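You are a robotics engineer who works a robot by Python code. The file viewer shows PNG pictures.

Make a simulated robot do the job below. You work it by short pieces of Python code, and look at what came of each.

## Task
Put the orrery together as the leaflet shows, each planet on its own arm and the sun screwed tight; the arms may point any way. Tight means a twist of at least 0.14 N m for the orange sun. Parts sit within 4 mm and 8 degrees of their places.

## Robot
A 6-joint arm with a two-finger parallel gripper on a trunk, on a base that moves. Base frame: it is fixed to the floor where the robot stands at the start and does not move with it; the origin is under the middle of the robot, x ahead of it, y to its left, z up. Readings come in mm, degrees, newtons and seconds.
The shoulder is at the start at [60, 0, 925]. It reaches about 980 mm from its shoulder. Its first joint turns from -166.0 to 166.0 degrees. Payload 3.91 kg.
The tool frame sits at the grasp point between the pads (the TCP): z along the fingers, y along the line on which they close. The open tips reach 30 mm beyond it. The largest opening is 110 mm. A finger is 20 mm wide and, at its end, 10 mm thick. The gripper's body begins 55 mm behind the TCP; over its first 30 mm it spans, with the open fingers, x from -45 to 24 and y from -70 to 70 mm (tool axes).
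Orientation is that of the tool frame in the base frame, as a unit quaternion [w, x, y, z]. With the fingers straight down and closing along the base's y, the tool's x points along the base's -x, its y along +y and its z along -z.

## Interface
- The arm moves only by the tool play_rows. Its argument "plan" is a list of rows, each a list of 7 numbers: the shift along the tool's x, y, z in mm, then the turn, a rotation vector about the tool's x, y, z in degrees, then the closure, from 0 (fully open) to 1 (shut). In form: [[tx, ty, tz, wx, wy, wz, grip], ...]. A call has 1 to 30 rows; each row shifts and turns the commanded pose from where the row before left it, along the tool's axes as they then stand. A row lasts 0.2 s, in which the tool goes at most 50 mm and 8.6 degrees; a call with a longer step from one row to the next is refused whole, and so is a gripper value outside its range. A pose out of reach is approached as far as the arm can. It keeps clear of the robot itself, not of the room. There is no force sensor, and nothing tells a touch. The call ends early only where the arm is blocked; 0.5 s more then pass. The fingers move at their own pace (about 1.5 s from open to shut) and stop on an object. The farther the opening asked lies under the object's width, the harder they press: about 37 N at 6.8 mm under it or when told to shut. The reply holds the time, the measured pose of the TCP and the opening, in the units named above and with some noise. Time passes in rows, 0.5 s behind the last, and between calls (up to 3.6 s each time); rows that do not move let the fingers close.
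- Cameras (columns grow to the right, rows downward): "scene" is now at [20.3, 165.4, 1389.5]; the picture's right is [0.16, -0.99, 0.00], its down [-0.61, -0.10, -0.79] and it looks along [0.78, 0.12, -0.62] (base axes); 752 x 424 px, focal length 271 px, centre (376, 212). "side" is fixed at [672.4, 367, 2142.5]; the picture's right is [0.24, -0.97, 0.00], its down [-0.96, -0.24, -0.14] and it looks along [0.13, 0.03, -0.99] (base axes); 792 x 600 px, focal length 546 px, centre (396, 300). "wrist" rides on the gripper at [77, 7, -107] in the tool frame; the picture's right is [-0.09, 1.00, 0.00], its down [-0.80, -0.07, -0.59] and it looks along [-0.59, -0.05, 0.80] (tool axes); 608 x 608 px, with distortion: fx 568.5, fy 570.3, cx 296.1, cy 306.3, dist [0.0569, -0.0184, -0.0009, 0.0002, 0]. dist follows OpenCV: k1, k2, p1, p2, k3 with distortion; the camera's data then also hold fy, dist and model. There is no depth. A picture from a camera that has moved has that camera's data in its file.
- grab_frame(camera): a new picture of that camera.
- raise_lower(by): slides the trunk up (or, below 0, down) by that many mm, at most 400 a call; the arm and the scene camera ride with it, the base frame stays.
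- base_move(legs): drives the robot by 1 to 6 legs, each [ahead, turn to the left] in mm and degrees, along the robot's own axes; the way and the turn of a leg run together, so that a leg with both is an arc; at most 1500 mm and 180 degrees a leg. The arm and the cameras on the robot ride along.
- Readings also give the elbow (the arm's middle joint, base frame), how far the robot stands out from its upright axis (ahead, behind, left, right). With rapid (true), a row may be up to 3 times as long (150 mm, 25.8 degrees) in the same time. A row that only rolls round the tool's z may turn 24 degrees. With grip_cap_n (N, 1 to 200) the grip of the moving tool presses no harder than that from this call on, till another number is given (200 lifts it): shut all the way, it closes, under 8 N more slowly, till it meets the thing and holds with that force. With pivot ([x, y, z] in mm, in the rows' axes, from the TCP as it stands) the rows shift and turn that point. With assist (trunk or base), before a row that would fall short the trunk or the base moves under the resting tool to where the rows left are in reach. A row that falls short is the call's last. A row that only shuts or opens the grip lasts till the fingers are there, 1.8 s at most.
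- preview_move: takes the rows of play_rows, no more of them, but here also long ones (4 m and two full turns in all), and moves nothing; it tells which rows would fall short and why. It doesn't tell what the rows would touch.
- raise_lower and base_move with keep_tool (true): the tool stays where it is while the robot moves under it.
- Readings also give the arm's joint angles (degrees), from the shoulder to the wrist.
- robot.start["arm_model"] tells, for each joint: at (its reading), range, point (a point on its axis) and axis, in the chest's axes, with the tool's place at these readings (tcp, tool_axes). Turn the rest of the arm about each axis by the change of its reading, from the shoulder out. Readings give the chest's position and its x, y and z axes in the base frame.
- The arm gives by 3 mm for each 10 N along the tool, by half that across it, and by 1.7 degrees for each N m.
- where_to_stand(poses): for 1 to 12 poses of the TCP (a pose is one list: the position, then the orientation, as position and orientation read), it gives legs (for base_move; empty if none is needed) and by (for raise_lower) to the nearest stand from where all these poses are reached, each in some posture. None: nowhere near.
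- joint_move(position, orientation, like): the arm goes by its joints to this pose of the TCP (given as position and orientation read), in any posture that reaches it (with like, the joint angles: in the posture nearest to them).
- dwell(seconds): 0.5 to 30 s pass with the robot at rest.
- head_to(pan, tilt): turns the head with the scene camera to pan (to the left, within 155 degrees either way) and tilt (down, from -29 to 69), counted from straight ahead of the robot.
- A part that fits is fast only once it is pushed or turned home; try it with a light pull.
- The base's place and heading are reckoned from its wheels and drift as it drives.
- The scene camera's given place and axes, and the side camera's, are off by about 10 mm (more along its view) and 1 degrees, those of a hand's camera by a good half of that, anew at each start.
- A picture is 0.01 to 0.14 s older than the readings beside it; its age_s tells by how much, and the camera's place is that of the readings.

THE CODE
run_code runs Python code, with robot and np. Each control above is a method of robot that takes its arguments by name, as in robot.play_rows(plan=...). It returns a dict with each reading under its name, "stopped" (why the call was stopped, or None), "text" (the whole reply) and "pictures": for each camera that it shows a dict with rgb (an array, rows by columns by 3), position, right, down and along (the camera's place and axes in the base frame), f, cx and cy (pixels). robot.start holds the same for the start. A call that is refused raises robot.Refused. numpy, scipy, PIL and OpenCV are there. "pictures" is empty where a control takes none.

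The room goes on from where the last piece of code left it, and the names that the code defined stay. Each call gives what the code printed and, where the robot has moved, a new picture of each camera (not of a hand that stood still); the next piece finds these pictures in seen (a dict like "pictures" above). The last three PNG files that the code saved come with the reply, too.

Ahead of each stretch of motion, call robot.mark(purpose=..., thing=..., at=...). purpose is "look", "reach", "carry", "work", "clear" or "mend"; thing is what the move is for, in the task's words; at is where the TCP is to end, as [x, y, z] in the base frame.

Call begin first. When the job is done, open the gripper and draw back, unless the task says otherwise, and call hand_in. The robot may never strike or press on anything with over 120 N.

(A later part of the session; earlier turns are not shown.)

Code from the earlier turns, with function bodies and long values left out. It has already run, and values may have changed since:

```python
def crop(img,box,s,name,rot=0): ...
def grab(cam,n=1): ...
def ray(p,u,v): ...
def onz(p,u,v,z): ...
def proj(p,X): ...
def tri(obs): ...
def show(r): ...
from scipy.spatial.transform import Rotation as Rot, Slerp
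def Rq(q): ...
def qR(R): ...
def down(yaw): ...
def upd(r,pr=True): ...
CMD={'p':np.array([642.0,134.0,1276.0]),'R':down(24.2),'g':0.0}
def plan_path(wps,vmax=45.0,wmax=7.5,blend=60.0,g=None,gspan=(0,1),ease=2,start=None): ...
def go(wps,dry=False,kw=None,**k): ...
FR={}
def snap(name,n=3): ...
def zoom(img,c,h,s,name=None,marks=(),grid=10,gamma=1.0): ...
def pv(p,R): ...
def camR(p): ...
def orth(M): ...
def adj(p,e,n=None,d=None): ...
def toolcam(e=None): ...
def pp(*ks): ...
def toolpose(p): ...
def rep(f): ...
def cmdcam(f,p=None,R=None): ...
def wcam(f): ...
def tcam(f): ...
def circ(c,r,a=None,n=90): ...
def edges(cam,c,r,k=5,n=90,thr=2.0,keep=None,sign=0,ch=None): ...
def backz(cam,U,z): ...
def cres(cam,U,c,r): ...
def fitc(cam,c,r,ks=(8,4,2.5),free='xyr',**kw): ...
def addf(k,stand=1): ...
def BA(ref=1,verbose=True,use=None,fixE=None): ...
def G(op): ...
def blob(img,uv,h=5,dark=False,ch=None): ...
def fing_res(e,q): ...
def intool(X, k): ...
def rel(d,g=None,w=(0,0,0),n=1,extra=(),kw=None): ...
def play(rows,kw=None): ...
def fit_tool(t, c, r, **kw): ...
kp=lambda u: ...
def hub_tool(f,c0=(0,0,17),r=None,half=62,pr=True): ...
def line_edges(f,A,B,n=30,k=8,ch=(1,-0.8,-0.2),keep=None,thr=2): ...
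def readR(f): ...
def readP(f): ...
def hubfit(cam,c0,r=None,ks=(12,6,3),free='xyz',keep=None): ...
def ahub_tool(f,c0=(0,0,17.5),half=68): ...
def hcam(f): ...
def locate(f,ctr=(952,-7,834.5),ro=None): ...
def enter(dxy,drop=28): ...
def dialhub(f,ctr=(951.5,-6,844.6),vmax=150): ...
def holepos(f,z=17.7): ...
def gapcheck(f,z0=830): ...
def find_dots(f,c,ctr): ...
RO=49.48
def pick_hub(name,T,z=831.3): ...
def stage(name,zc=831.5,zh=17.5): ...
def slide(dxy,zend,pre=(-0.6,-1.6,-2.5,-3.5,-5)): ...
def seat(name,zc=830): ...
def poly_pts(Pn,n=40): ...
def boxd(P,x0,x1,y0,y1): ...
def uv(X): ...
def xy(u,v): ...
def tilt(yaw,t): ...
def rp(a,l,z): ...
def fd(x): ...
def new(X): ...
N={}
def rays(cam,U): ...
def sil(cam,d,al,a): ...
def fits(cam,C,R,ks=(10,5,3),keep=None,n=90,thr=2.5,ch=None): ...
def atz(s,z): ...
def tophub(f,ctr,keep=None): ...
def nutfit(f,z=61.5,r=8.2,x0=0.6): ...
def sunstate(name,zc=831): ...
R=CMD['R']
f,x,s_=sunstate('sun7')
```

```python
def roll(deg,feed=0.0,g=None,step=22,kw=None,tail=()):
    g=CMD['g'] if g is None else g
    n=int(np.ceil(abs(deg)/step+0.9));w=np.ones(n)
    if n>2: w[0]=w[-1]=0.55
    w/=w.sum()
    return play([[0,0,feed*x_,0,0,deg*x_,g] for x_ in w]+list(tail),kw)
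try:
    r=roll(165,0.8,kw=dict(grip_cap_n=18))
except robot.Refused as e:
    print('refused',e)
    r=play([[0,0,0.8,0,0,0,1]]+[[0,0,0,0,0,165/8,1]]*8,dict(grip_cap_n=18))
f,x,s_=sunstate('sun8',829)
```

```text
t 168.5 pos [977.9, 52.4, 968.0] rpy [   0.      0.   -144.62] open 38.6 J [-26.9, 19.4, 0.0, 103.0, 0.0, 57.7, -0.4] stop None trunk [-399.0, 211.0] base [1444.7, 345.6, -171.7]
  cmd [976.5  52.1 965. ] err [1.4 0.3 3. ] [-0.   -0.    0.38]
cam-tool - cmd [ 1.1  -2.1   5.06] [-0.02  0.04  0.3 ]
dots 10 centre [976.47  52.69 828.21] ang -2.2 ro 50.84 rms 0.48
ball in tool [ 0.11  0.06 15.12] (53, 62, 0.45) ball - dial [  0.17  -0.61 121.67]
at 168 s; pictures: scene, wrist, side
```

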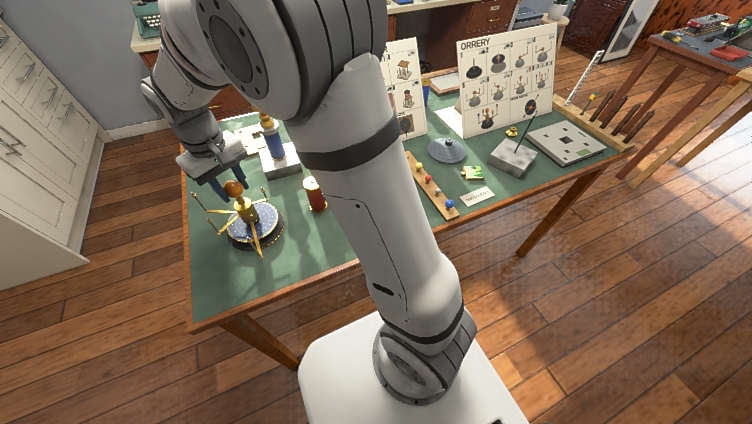

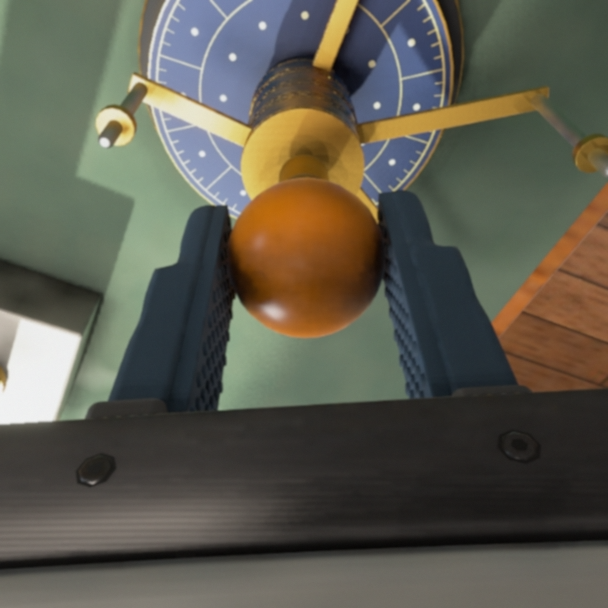

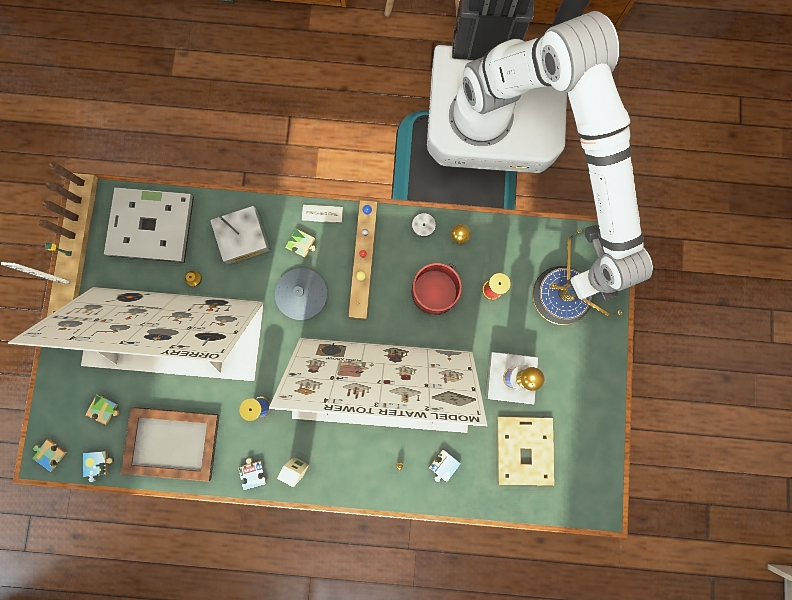

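```python
r=roll(166,0.5)
f,x,s_=sunstate('sun9',829);print('tool over dial',CMD['p'][2]-x[2])
zoom(f['rgb'],(305,170),(70,65),7,'a.png',gamma=0.8);
```

```text
t 170.7 pos [978.8, 52.3, 967.8] rpy [-1.000e-02  2.600e-01  4.944e+01] open 38.6 J [-26.8, 19.1, 0.0, 103.5, 0.1, 57.1, 165.3] stop None trunk [-399.0, 211.0] base [1444.8, 345.6, -171.7]
  cmd [976.5  52.1 964.5] err [2.3 0.2 3.3] [-0.2   0.16  0.44]
cam-tool - cmd [ 1.56 -0.08  4.58] [-0.2   0.23  0.45]
dots 13 centre [976.19  51.83 828.31] ang -2.4 ro 50.84 rms 0.21
ball in tool [1.600e-01 1.000e-02 1.526e+01] (47, 61, 0.41) ball - dial [1.7000e-01 6.0000e-02 1.2093e+02]
tool over dial 136.18871604165145
at 171 s; pictures: scene, wrist, side, a.png
```

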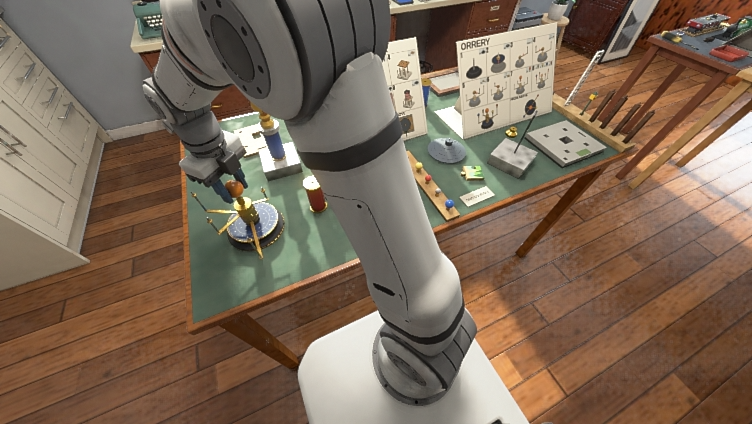

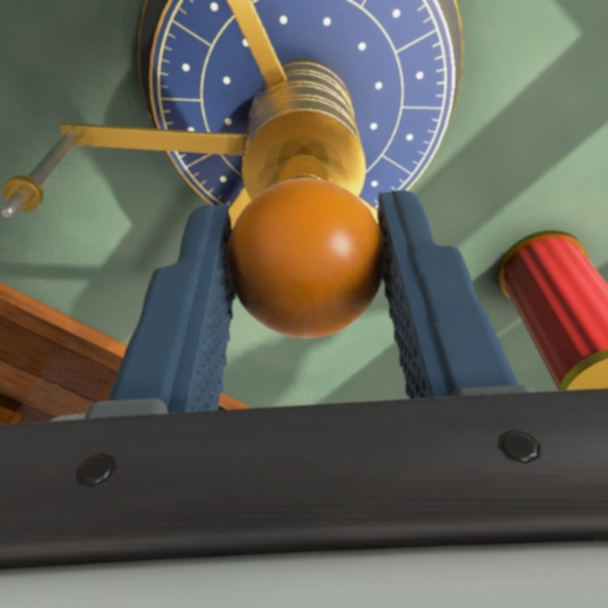

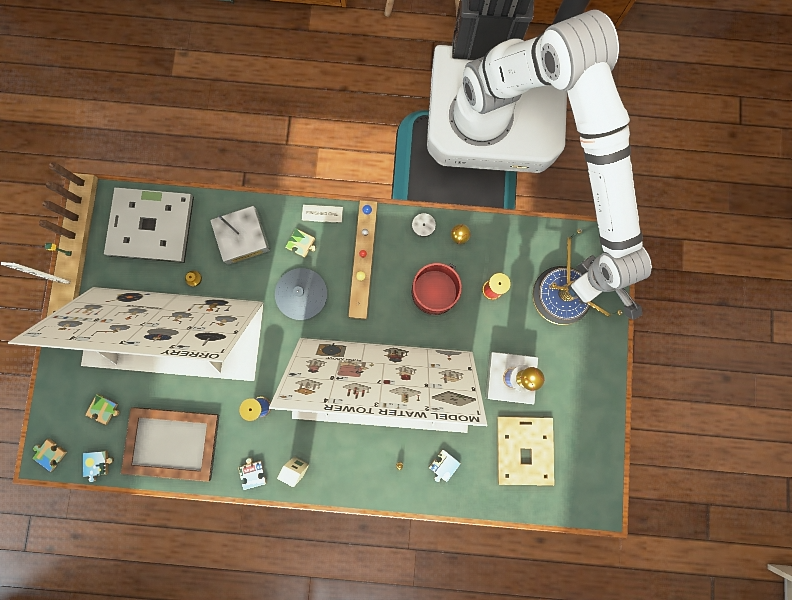

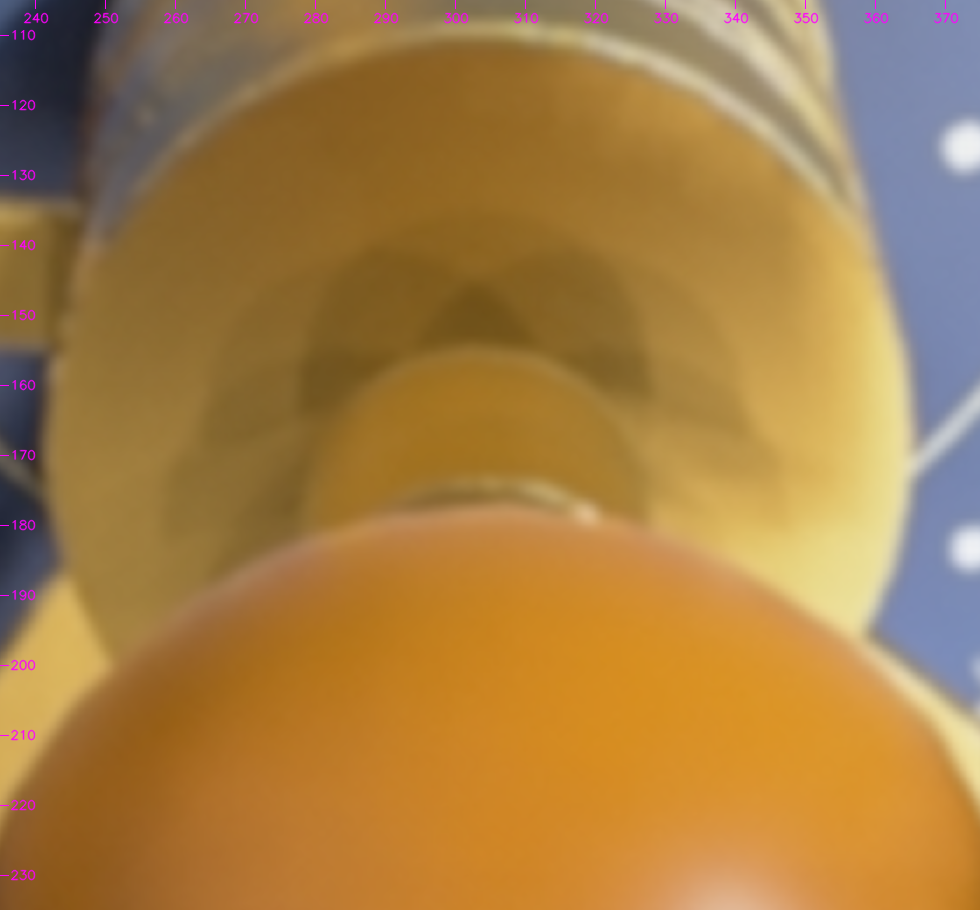

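```python
def regrip(unload=2.3,press=2.0,deg=331):
    n=int(np.ceil(deg/23+0.9));w=np.ones(n);w[0]=w[-1]=0.55;w/=w.sum();go_=G(50)
    rows=[[0,0,-unload,0,0,0,1],[0,0,0,0,0,0,go_]]+[[0,0,0,0,0,-deg*x_,go_] for x_ in w]+[[0,0,0,0,0,0,go_],[0,0,0,0,0,0,1]]
    if press: rows+=[[0,0,press,0,0,0,1]]
    return play(rows)
r=regrip()
f,x,s_=sunstate('sun10',829);print('tool over dial',CMD['p'][2]-x[2])
if 37<r['opening']<41:
    r=roll(331,1.2)
    f,x,s_=sunstate('sun11',829);print('tool over dial',CMD['p'][2]-x[2])
```

```text
t 176.1 pos [977.2, 52.6, 967.4] rpy [ 0.15  0.21 20.28] open 38.6 J [-26.9, 19.3, 0.0, 103.4, -0.2, 57.2, -165.2] stop None trunk [-399.0, 211.0] base [1444.7, 345.6, -171.7]
  cmd [976.5  52.1 964.8] err [0.7 0.5 2.6] [0.07 0.25 0.28]
cam-tool - cmd [ 3.18 -1.02  1.43] [0.04 0.14 0.24]
dots 11 centre [976.34  52.22 829.55] ang -2.2 ro 50.84 rms 0.05
ball in tool [-5.000e-02 -1.000e-02  1.418e+01] (59, 61, 0.3) ball - dial [  0.18  -0.13 121.07]
tool over dial 135.25102011941283
t 179.7 pos [978.3, 52.7, 965.6] rpy [ 0.06 -0.15 49.13] open 38.6 J [-26.9, 19.5, 0.0, 103.3, 0.0, 57.4, 165.8] stop None trunk [-399.0, 211.0] base [1444.7, 345.6, -171.7]
  cmd [976.5  52.1 963.6] err [1.8 0.6 2. ] [ 0.15 -0.06  0.13]
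cam-tool - cmd [ 0.89 -0.36  3.27] [ 0.09 -0.09  0.22]
dots 13 centre [976.43  52.33 829.55] ang -2.2 ro 50.84 rms 0.2
ball in tool [-0.22  0.03 14.12] (51, 61, 0.45) ball - dial [ 2.3000e-01 -4.0000e-02  1.1992e+02]
tool over dial 134.04752962311989
at 180 s; pictures: scene, wrist, side
```

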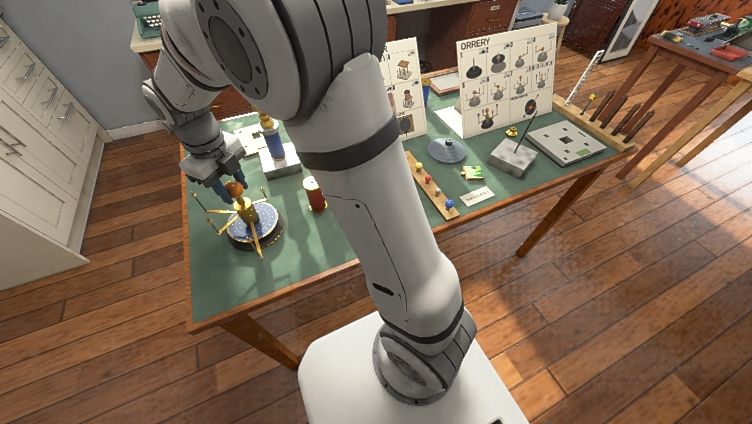

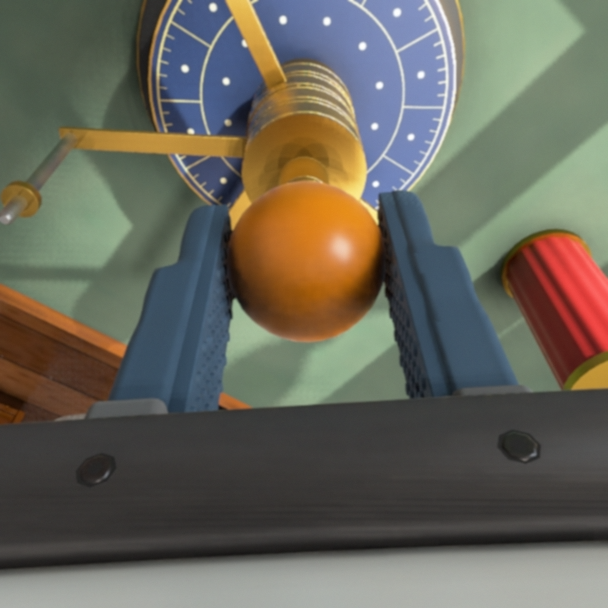

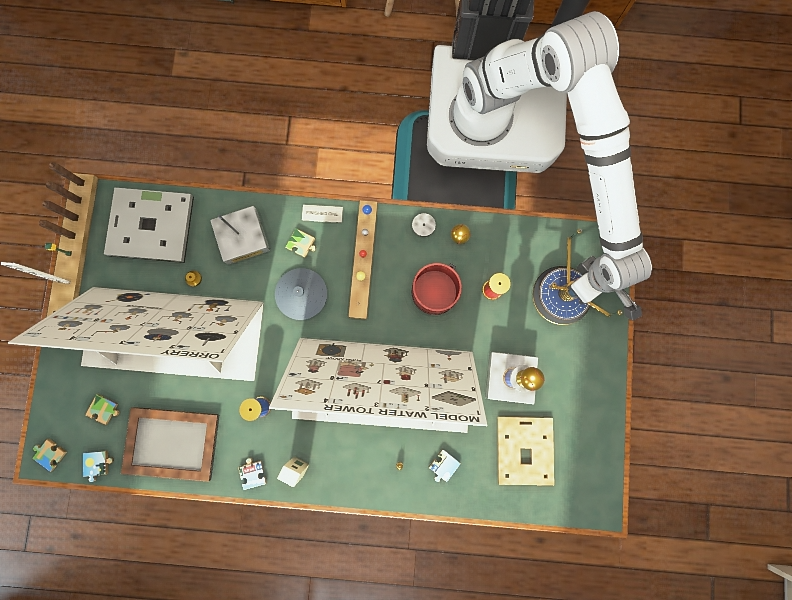

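```python
import io,contextlib
def yawlag(f):
    g=dict(f);Rr=readR(f);e=(Rr*f['cR'].inv()).as_rotvec();e[2]=0
    g2=dict(f);g2['tR']=Rot.from_rotvec(e)*f['cR'];c=cmdcam(f,f['cp'],g2['tR'])
    for k in('position','right','down','along'): g2[k]=c[k]
    with contextlib.redirect_stdout(io.StringIO()): x,U,c=locate(g2,(976.4,52.2,829.5),ro=RO)
    return (np.degrees(x[3])+15)%30-15,f['cp'][2]-x[2]
for k in('sun3','sun4','sun5','sun6','sun7','sun8','sun9','sun10','sun11'): print(k,np.round(yawlag(FR[k]),2))
def stroke(tag,segs,feed=1.25/360):
    a0,h0=yawlag(FR[LAST[0]])
    for i,dg in enumerate(segs):
        r=roll(dg,feed*dg);nm=f'{tag}_{i}';f,x,s_=sunstate(nm,829.5);LAST[0]=nm
        a1,h1=yawlag(f);print('  -> dial angle vs command %.2f  tool over dial %.2f  sunk %.2f of %.2f'%(a1,h1,h0-h1,feed*dg))
        if abs(a1+2.45)>0.6 or h0-h1<0.35*feed*dg or r['stopped']: print('change seen');return False
        h0=h1
    return True
r=regrip(unload=1.5,press=1.8)
f,x,s_=sunstate('sun12',829);LAST=['sun12'];print(yawlag(f))
stroke('s3',[110,110,111])
```

```text
sun3 [ -2.37 159.6 ]
sun4 [ -2.37 148.85]
sun5 [ -2.37 141.14]
sun6 [ -2.34 138.2 ]
sun7 [ -2.4  137.42]
sun8 [ -2.56 136.79]
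sun9 [ -2.82 136.19]
sun10 [ -2.5  135.25]
sun11 [ -2.41 134.05]
t 185.3 pos [977.8, 52.4, 965.4] rpy [ 1.100e-01 -2.000e-02  2.028e+01] open 38.6 J [-26.8, 19.4, 0.0, 103.4, 0.0, 57.1, -165.4] stop None trunk [-399.0, 211.0] base [1444.7, 345.6, -171.7]
  cmd [976.5  52.1 963.3] err [1.3 0.3 2.1] [0.11 0.02 0.28]
cam-tool - cmd [ 1.3  -0.43  2.22] [-0.13  0.02  0.24]
dots 11 centre [977.02  52.49 829.31] ang -2.3 ro 50.84 rms 0.06
ball in tool [-8.000e-01  1.000e-02  1.389e+01] (60, 62, 0.3) ball - dial [  0.24  -0.14 120.09]
(np.float64(-2.5146285331828757), np.float64(133.98964301120236))
t 186.9 pos [978.0, 52.6, 965.1] rpy [-8.000e-02 -2.400e-01 -8.968e+01] open 38.6 J [-26.8, 19.4, 0.0, 103.5, 0.2, 57.0, -55.5] stop None trunk [-399.0, 211.0] base [1444.7, 345.6, -171.7]
  cmd [976.5  52.1 962.9] err [1.5 0.5 2.2] [-0.24  0.08  0.32]
cam-tool - cmd [ 1.06 -0.5   1.47] [-0.28  0.08  0.14]
dots 9 centre [975.96  51.61 829.31] ang -2.2 ro 50.84 rms 0.14
ball in tool [-0.8   0.02 13.92] (40, 62, 0.33) ball - dial [  0.57  -0.4  119.69]
  -> dial angle vs command -2.39  tool over dial 133.61  sunk 0.38 of 0.38
t 188.6 pos [977.9, 51.8, 965.7] rpy [ 3.6000e-01 -5.0000e-02  1.6055e+02] open 38.6 J [-26.8, 19.3, 0.0, 103.7, 0.1, 56.8, 54.3] stop None trunk [-399.0, 211.0] base [1444.7, 345.6, -171.7]
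  cmd [976.5  52.1 962.5] err [ 1.4 -0.3  3.2] [-0.32  0.17  0.55]
cam-tool - cmd [ 1.04 -1.55  3.26] [-0.26  0.2   0.43]
dots 9 centre [975.6   52.66 829.4 ] ang -2.2 ro 50.84 rms 0.97
ball in tool [-0.85  0.02 13.32] (51, 62, 0.38) ball - dial [ 7.0000e-02 -4.0000e-01  1.1982e+02]
  -> dial angle vs command -2.73  tool over dial 133.13  sunk 0.47 of 0.38
t 190.1 pos [977.6, 51.7, 965.3] rpy [4.000e-02 3.600e-01 4.944e+01] open 38.6 J [-26.9, 19.3, 0.0, 103.7, 0.0, 56.6, 165.5] stop None trunk [-399.0, 211.0] base [1444.7, 345.6, -171.7]
  cmd [976.5  52.1 962.2] err [ 1.1 -0.4  3.1] [-0.25  0.27  0.44]
cam-tool - cmd [ 0.7  -1.49  3.15] [-0.26  0.38  0.44]
dots 14 centre [976.91  52.56 829.25] ang -2.3 ro 50.84 rms 0.2
ball in tool [-0.85  0.04 13.7 ] (45, 61, 0.38) ball - dial [5.0000e-02 1.2000e-01 1.1919e+02]
  -> dial angle vs command -2.71  tool over dial 132.90  sunk 0.23 of 0.39
at 190 s; pictures: scene, wrist, side
```

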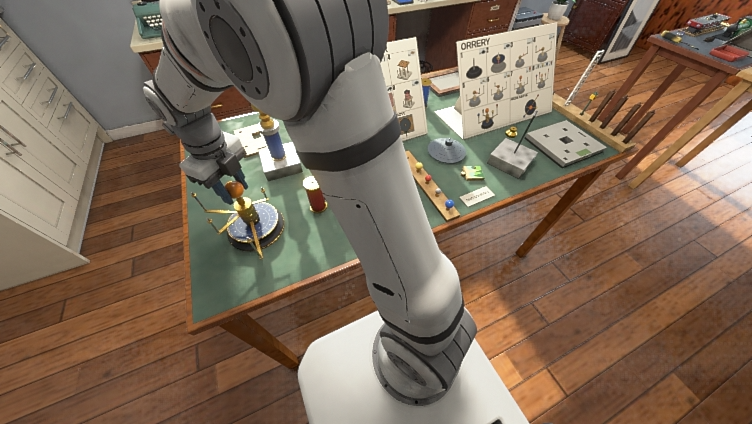

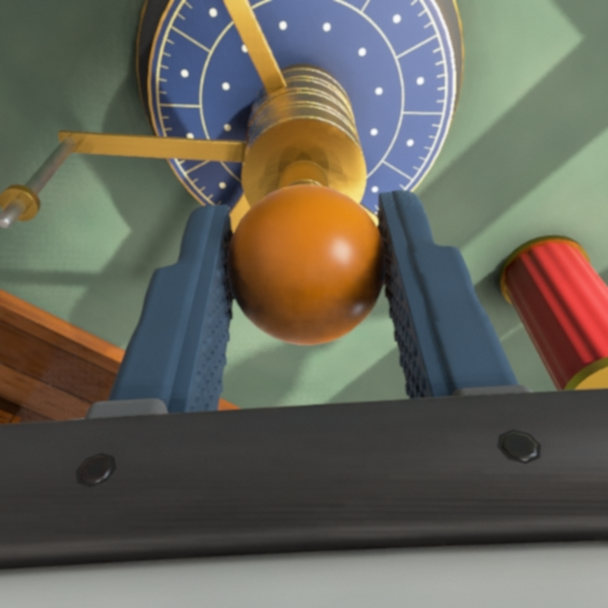

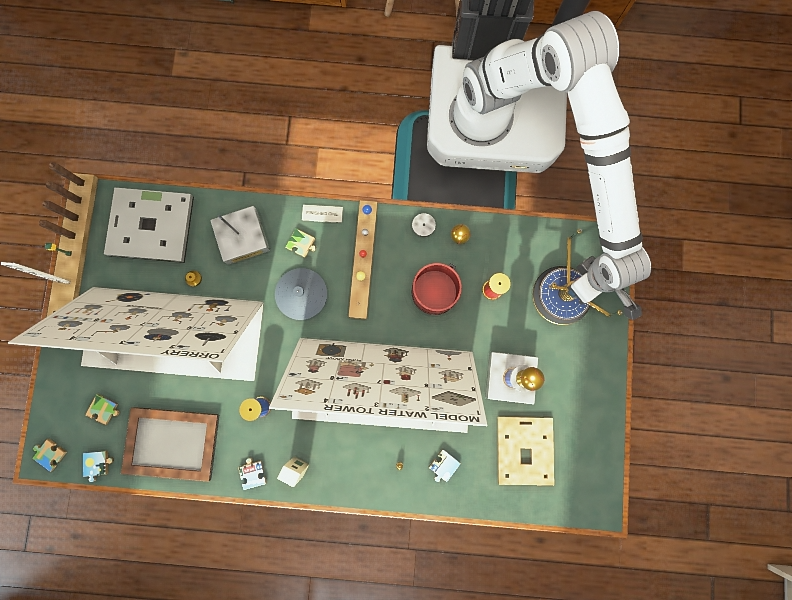

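```python
r=regrip(unload=1.8,press=1.8)
f,x,s_=sunstate('sun13',829);LAST=['sun13'];print(yawlag(f))
stroke('s4',[110,110,111])
```

```text
t 195.5 pos [978.1, 51.8, 964.7] rpy [ 0.09 -0.13 20.28] open 38.6 J [-26.9, 19.6, 0.0, 103.4, 0.0, 57.2, -165.3] stop None trunk [-399.0, 211.0] base [1444.7, 345.6, -171.7]
  cmd [976.5  52.1 962.2] err [ 1.6 -0.3  2.5] [ 0.13 -0.09  0.28]
cam-tool - cmd [ 1.36 -0.76  2.91] [ 0.15 -0.16  0.19]
dots 11 centre [976.48  52.42 829.74] ang -2.3 ro 50.84 rms 0.05
ball in tool [-0.24  0.05 13.31] (60, 62, 0.32) ball - dial [  0.28  -0.18 119.1 ]
(np.float64(-2.496067340425533), np.float64(132.41076916968382))
t 197.1 pos [977.8, 51.5, 964.4] rpy [ 8.000e-02 -2.400e-01 -8.968e+01] open 38.6 J [-26.8, 19.6, 0.0, 103.5, 0.2, 56.9, -55.6] stop None trunk [-399.0, 211.0] base [1444.7, 345.6, -171.7]
  cmd [976.5  52.1 961.8] err [ 1.3 -0.6  2.6] [-0.24 -0.08  0.32]
cam-tool - cmd [ 2.43 -1.58  3.44] [-0.31 -0.06  0.29]
dots 9 centre [976.22  52.11 829.64] ang -2.2 ro 50.84 rms 0.12
ball in tool [-0.24  0.03 13.4 ] (44, 61, 0.33) ball - dial [  0.34  -0.35 118.73]
  -> dial angle vs command -2.52  tool over dial 132.13  sunk 0.28 of 0.38
t 198.7 pos [976.8, 52.7, 963.7] rpy [ 1.500e-01 -2.100e-01  1.603e+02] open 38.6 J [-26.9, 19.5, 0.0, 103.6, -0.2, 56.7, 54.8] stop None trunk [-399.0, 211.0] base [1444.7, 345.6, -171.7]
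  cmd [976.5  52.1 961.4] err [0.3 0.6 2.3] [-0.07  0.25  0.3 ]
cam-tool - cmd [ 0.53 -0.72  3.43] [0.04 0.24 0.3 ]
dots 8 centre [976.27  52.57 829.64] ang -2.2 ro 50.84 rms 0.08
ball in tool [-0.28 -0.02 12.83] (50, 61, 0.38) ball - dial [-7.0000e-02 -4.0000e-01  1.1892e+02]
  -> dial angle vs command -2.53  tool over dial 131.75  sunk 0.38 of 0.38
t 200.3 pos [977.2, 52.8, 963.4] rpy [-0.05 -0.1  49.18] open 38.6 J [-26.9, 19.6, 0.0, 103.6, 0.0, 56.8, 165.8] stop None trunk [-399.0, 211.0] base [1444.7, 345.6, -171.7]
  cmd [976.5  52.1 961. ] err [0.7 0.7 2.4] [ 0.05 -0.1   0.18]
cam-tool - cmd [ 1.43 -1.5   3.36] [-0.    0.03  0.14]
dots 13 centre [976.67  52.3  829.62] ang -2.3 ro 50.84 rms 0.19
ball in tool [-0.21  0.06 13.13] (46, 61, 0.44) ball - dial [-5.0000e-02 -3.0000e-02  1.1825e+02]
  -> dial angle vs command -2.48  tool over dial 131.38  sunk 0.37 of 0.39
at 200 s; pictures: scene, wrist, side
```

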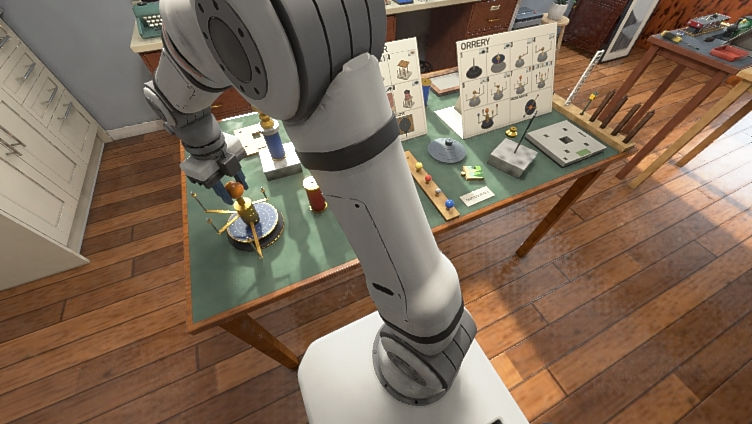

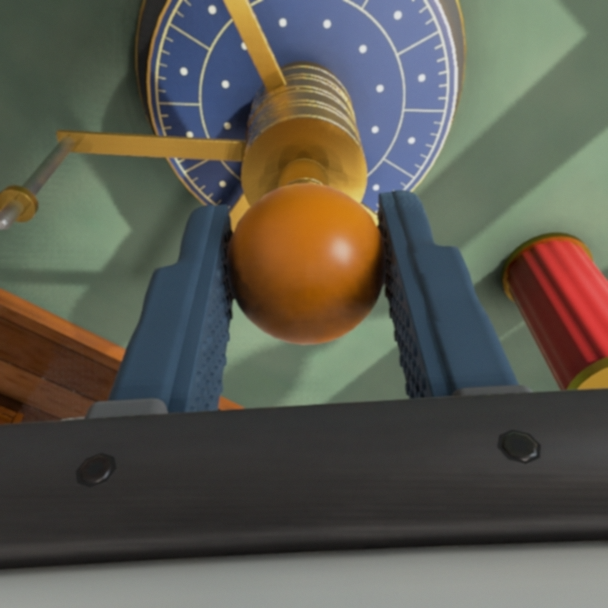

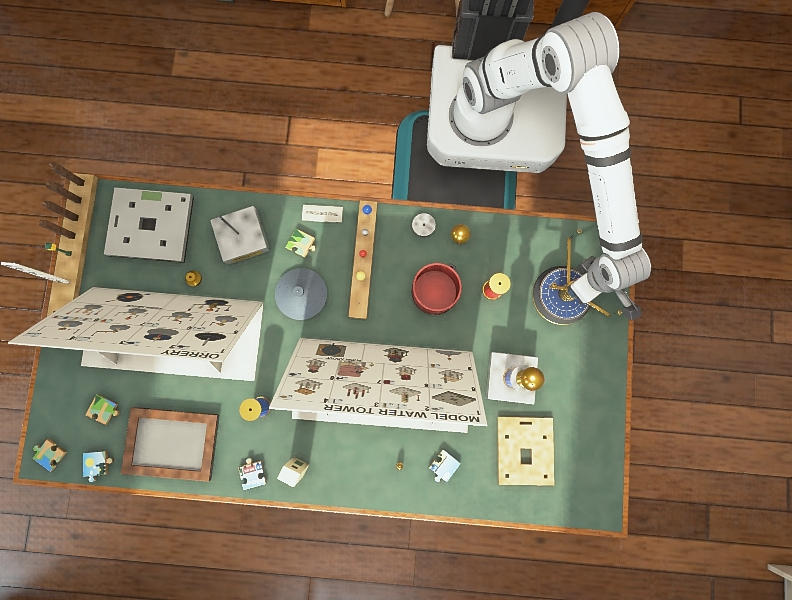

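```python
r=regrip(unload=1.8,press=2.0)
f,x,s_=sunstate('sun14',829);LAST=['sun14'];print(yawlag(f))
stroke('s5',[110,110,111],feed=1.0/360)
```

```text
t 206.0 pos [978.9, 53.8, 962.4] rpy [ 0.13  0.09 20.39] open 38.6 J [-26.9, 19.7, 0.0, 103.6, -0.1, 56.7, -165.3] stop None trunk [-399.0, 211.0] base [1444.7, 345.6, -171.7]
  cmd [976.5  52.1 960.8] err [2.4 1.7 1.6] [0.09 0.13 0.39]
cam-tool - cmd [ 1.5  -0.45  2.51] [0.09 0.02 0.29]
dots 11 centre [976.98  52.58 829.94] ang -2.2 ro 50.84 rms 0.03
ball in tool [-0.73  0.04 12.53] (59, 62, 0.3) ball - dial [  0.19  -0.2  118.33]
(np.float64(-2.577706537971613), np.float64(130.86004605869493))
t 207.6 pos [979.1, 53.9, 962.0] rpy [ -0.32   0.   -89.19] open 38.6 J [-26.9, 19.5, 0.0, 103.8, -0.1, 56.5, -55.7] stop None trunk [-399.0, 211.0] base [1444.7, 345.6, -171.7]
  cmd [976.5  52.1 960.5] err [2.6 1.8 1.5] [0.   0.32 0.81]
cam-tool - cmd [1.76 0.25 3.1 ] [-0.05  0.19  0.72]
dots 9 centre [975.85  51.88 830.03] ang -2.2 ro 50.84 rms 0.13
ball in tool [-0.74 -0.   12.77] (45, 62, 0.41) ball - dial [  0.62  -0.56 117.69]
  -> dial angle vs command -3.00  tool over dial 130.46  sunk 0.40 of 0.31
t 209.2 pos [978.1, 52.2, 959.0] rpy [9.0000e-02 1.3000e-01 1.6042e+02] open 38.4 J [-26.8, 19.8, 0.0, 103.7, 0.1, 56.6, 54.4] stop None trunk [-399.0, 211.0] base [1444.7, 345.6, -171.7]
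  cmd [976.5  52.1 960.2] err [ 1.6  0.1 -1.2] [-0.13 -0.09  0.42]
cam-tool - cmd [ 1.49 -0.55  0.05] [ 0.01 -0.13  0.36]
dots 8 centre [975.95  52.67 831.85] ang -2.2 ro 50.84 rms 0.08
ball in tool [-5.23 -1.17 23.05] (25, 49, 0.49) ball - dial [ -3.92   2.23 105.27]
  -> dial angle vs command -2.62  tool over dial 128.34  sunk 2.12 of 0.31
t 210.8 pos [977.8, 52.1, 958.7] rpy [-0.15 -0.06 49.39] open 38.4 J [-26.8, 19.9, 0.0, 103.6, 0.1, 56.6, 165.4] stop None trunk [-399.0, 211.0] base [1444.7, 345.6, -171.7]
  cmd [976.5  52.1 959.9] err [ 1.3  0.  -1.2] [-0.06 -0.15  0.39]
cam-tool - cmd [ 0.25 -1.73  0.83] [ 0.02 -0.1   0.37]
dots 13 centre [976.88  52.69 831.75] ang -2.4 ro 50.84 rms 0.22
ball in tool [8.38 0.48 0.59] (24, 37, 0.41) ball - dial [ -6.19  -6.66 127.53]
  -> dial angle vs command -2.79  tool over dial 128.13  sunk 0.21 of 0.31
at 211 s; pictures: scene, wrist, side
```

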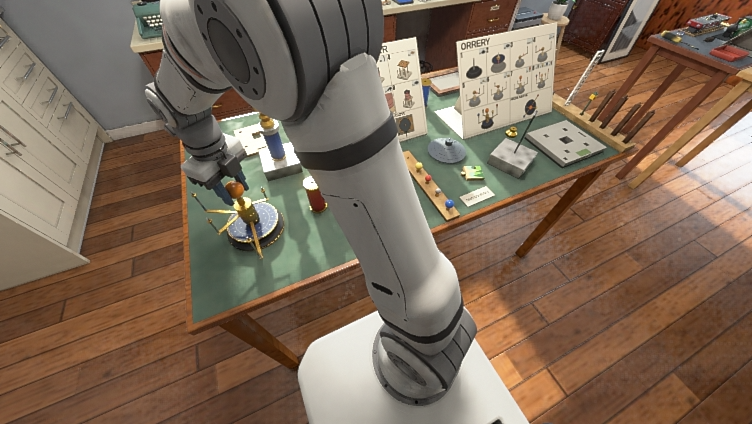

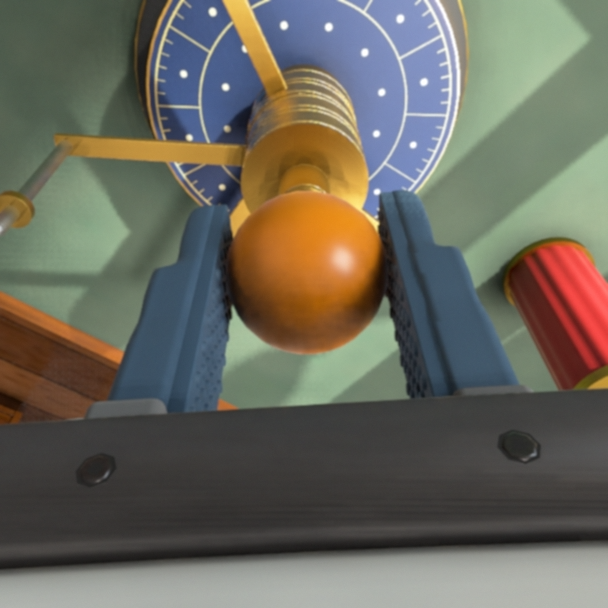

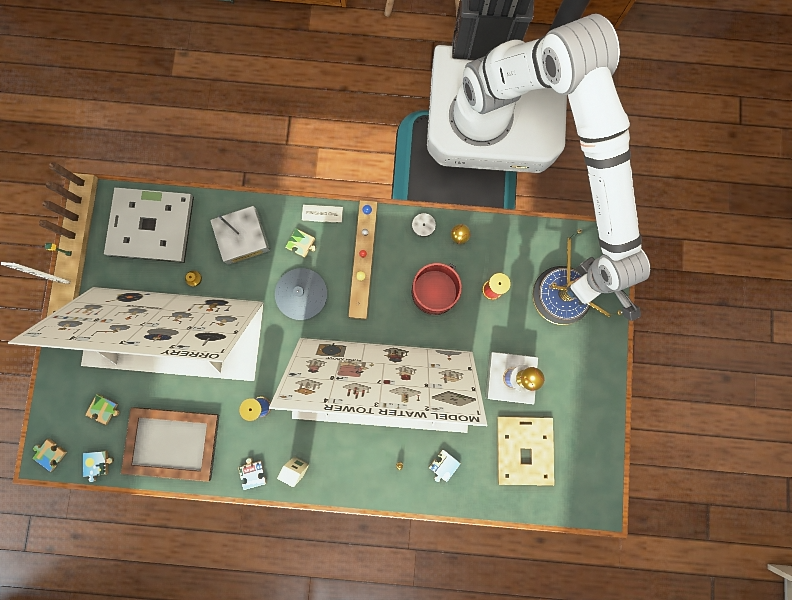

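```python
def sunstate(name,zc=831,c0=None):
    f=snap(name,4);x,U,c=locate(f,(976.7,52,zc),ro=RO)
    zt=f['cp'][2]-x[2]-117.7
    s_=fits(tcam(f),[-0.5,0,zt] if c0 is None else c0,20.1,ks=(8,4,3),keep=lambda u:abs(u[0]-305)<70)
    w=f['cp']+readR(f).apply(s_['C']);print('ball in tool',s_['C'].round(2),s_['q'],'ball - dial',(w-x[:3]).round(2),'lag',np.round(yawlag(f),2))
    return f,x,s_
for k in('s5_0','s5_1','s5_2'):
    f=FR[k];a_,h_=yawlag(f);s_=fits(tcam(f),[-0.7,0,h_-117.7],20.1,ks=(8,4,3),keep=lambda u:abs(u[0]-305)<70);print(k,s_['C'].round(2),s_['q'],round(h_-s_['C'][2],2))
r=play([[0,0,0,0,0,0,1],[0,0,1.5,0,0,0,1]],dict(grip_cap_n=32));f,x,s_=sunstate('t0',830)
for i in range(2):
    r=play([[0,0,0,0,0,0.6,1],[0,0,0,0,0,0.6,1]]);f,x,s_=sunstate(f't{i+1}',830)
    if yawlag(f)[0]<-3.5: break
```

```text
s5_0 [-0.74 -0.   12.77] (45, 62, 0.41) 117.69
s5_1 [-6.200e-01 -1.000e-02  1.004e+01] (48, 58, 0.41) 118.3
s5_2 [-0.93  0.   10.27] (48, 59, 0.41) 117.86
t 211.4 pos [977.9, 52.1, 958.7] rpy [-0.15 -0.06 49.39] open 38.4 J [-26.8, 19.9, 0.0, 103.7, 0.1, 56.5, 165.4] stop None trunk [-399.0, 211.0] base [1444.7, 345.6, -171.7]
  cmd [976.5  52.1 958.4] err [1.4 0.  0.3] [-0.06 -0.15  0.39]
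dots 13 centre [976.87  52.68 830.25] ang -2.4 ro 50.84 rms 0.24
ball in tool [-0.89  0.02 10.25] (48, 60, 0.41) ball - dial [2.4000e-01 7.0000e-02 1.1788e+02] lag [ -2.76 128.13]
t 212.1 pos [978.0, 52.3, 958.7] rpy [-0.06  0.15 48.52] open 38.4 J [-26.8, 19.8, 0.0, 103.8, 0.2, 56.3, 166.1] stop None trunk [-399.0, 211.0] base [1444.7, 345.6, -171.7]
  cmd [976.5  52.1 958.4] err [1.5 0.2 0.3] [-0.15  0.06  0.72]
dots 14 centre [976.68  52.6  830.21] ang -2.5 ro 50.84 rms 0.22
ball in tool [-6.100e-01  1.000e-02  1.013e+01] (46, 58, 0.39) ball - dial [ 2.3000e-01 -9.0000e-02  1.1804e+02] lag [ -3.22 128.17]
t 212.7 pos [978.1, 52.4, 958.7] rpy [-0.27  0.24 47.54] open 38.4 J [-26.8, 19.8, 0.0, 103.9, 0.3, 56.1, 167.2] stop None trunk [-399.0, 211.0] base [1444.8, 345.6, -171.7]
  cmd [976.5  52.1 958.4] err [1.6 0.3 0.3] [-0.36 -0.03  0.94]
dots 14 centre [976.79  52.38 830.33] ang -2.4 ro 50.84 rms 0.23
ball in tool [-0.44  0.03 10.09] (48, 60, 0.4) ball - dial [ 0.0000e+00 -2.0000e-02  1.1797e+02] lag [ -3.33 128.05]
at 213 s; pictures: scene, wrist, side
```

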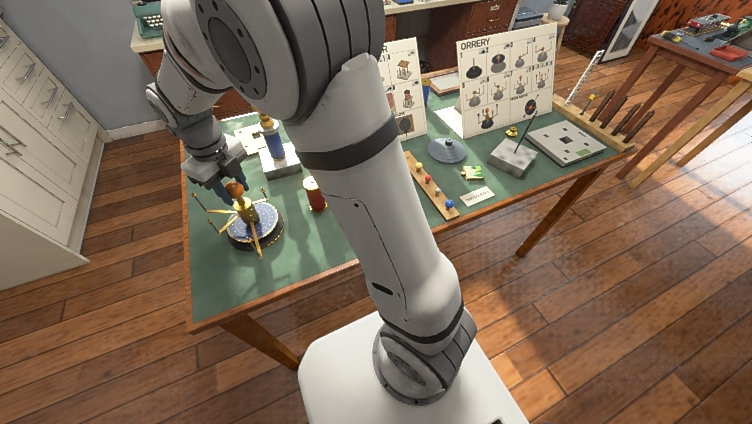

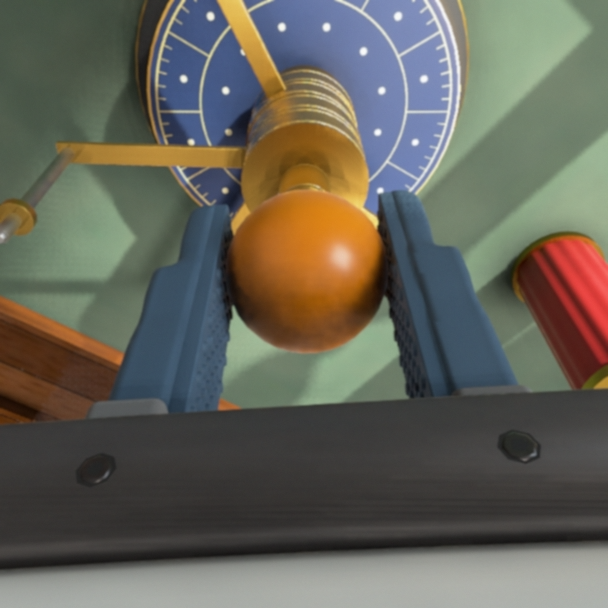

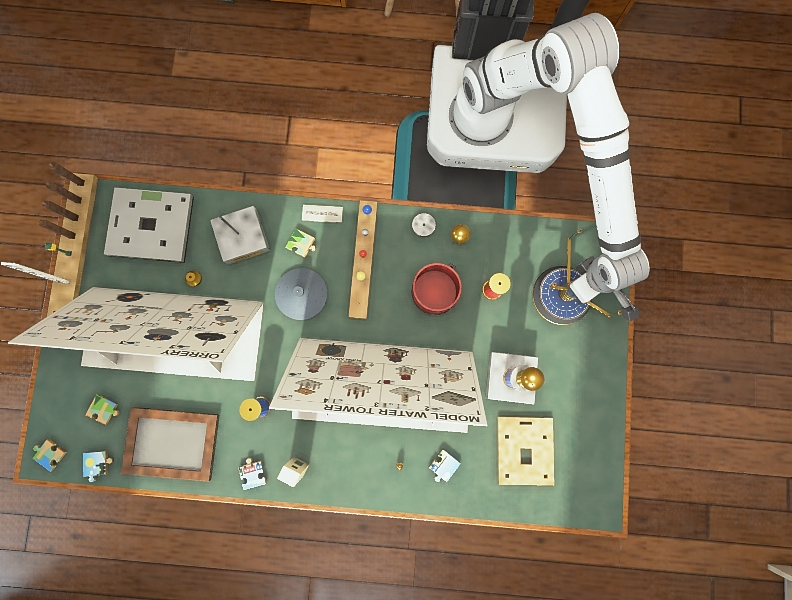

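```python
r=play([[0,0,0,0,0,0,G(50)]]);f,x,s_=sunstate('t3',830)
print('spring back',yawlag(FR['t3'])[0]-yawlag(FR['t2'])[0])
zoom(f['rgb'],(305,175),(70,65),7,'a.png',gamma=0.8);
```

```text
t 213.3 pos [978.8, 53.4, 957.0] rpy [-0.22  0.35 47.03] open 50.5 J [-26.8, 19.9, 0.0, 104.1, 0.2, 55.8, 167.8] stop None trunk [-399.0, 211.0] base [1444.7, 345.6, -171.7]
  cmd [976.5  52.1 958.4] err [ 2.3  1.3 -1.4] [-0.41  0.07  0.43]
dots 14 centre [976.85  52.34 832.62] ang -2.3 ro 50.84 rms 0.21
ball in tool [-0.76 -0.1   7.89] (49, 58, 0.45) ball - dial [  0.25   0.17 117.87] lag [ -2.7  125.76]
spring back 0.628989478744062
at 213 s; pictures: scene, wrist, side, a.png
```

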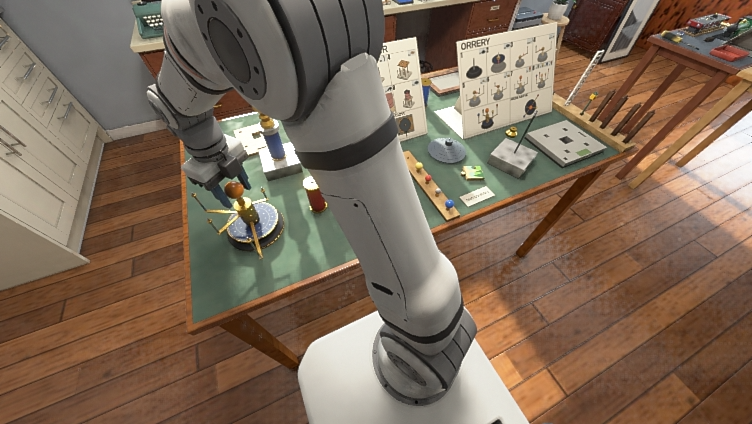

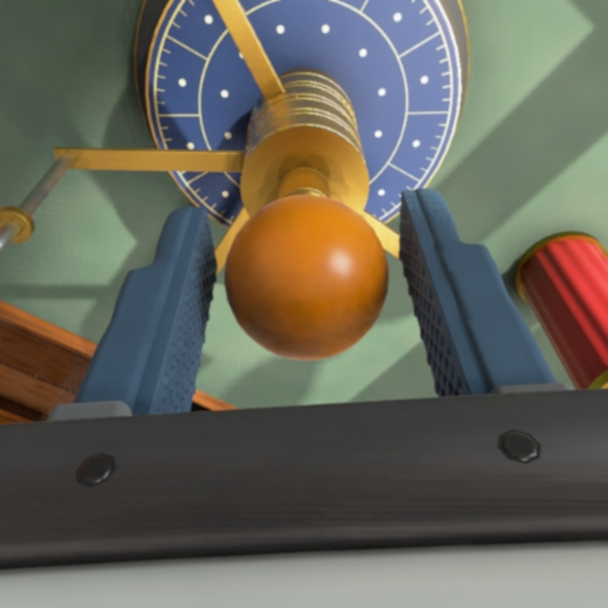

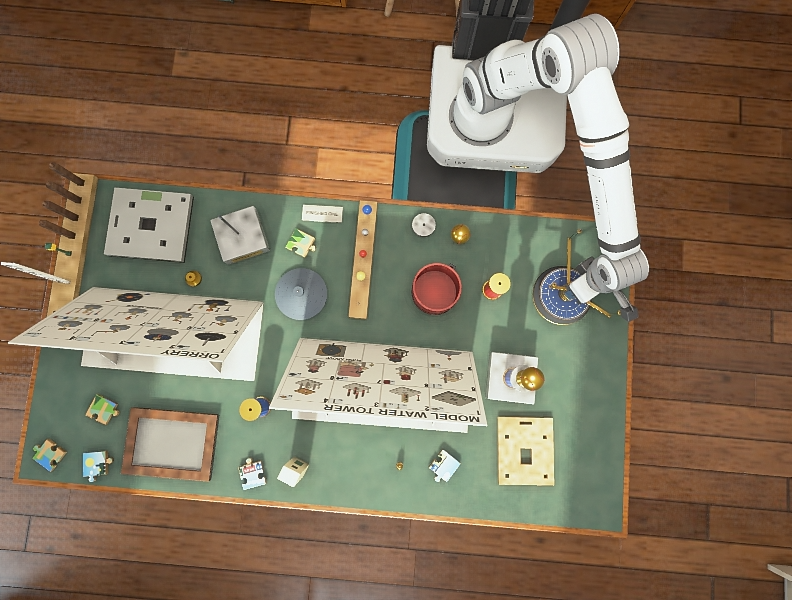

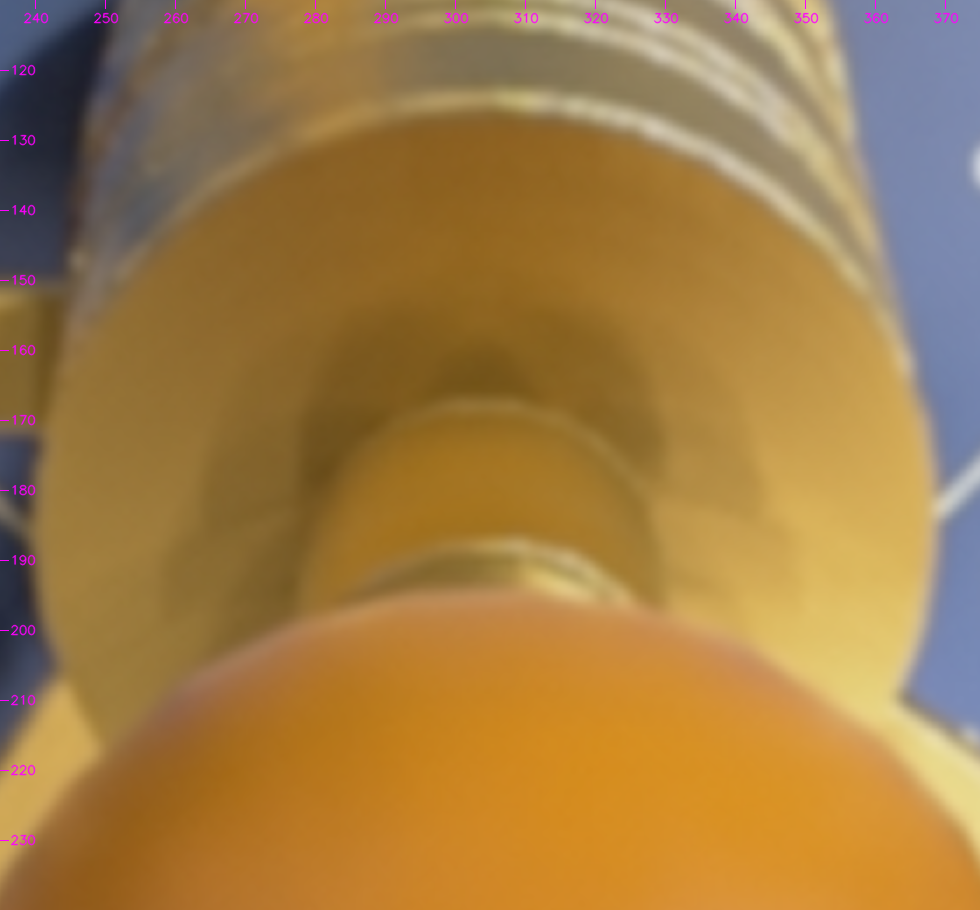

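```python
def vdir(y): return np.array([np.cos(np.radians(y)),np.sin(np.radians(y)),0])
robot.mark(purpose='clear',thing='orange sun',at=[977,52,1020])
p=CMD['p'].copy();YG=130
pre=N['grey']+[0,0,22]-30*vdir(YG)+[0,0,42]
wp=[([p[0],p[1],1030],down(52)),(pre+[-8,-70,95],down(YG-8)),(pre,down(YG))]
kw_=dict(blend=[30,70],vmax=45,wmax=8)
rows,poses=go(wp,dry=True,**kw_)
robot.mark(purpose='reach',thing='grey planet',at=[float(v) for v in N['grey']+[0,0,22]])
r=go(wp,g=G(36),gspan=(0.35,1),kw=dict(grip_cap_n=200),**kw_);f=snap('g0',4);rep(f)
c=hcam(f);m=proj(c,[N['grey']])
zoom(f['rgb'],m[0]+[0,-15],(60,60),8,'a.png',marks=[m],gamma=0.8);
```

```text
16 rows; every row is in reach
t 216.9 pos [1038.6, 537.0, 890.0] rpy [ 5.0000e-02 -1.0000e-01  1.2995e+02] open 35.6 J [37.7, 14.0, 0.0, 125.8, 0.1, 40.1, 20.2] stop None trunk [-399.0, 211.0] base [1444.8, 345.6, -171.7]
  rows 16 cmd [1041.4  536.5  894.4] err [-2.8  0.5 -4.4] [ 0.05  0.1  -0.05]
cam-tool - cmd [-1.74 -0.04 -3.77] [-0.13  0.12 -0.04]
at 217 s; pictures: scene, wrist, side, a.png
```

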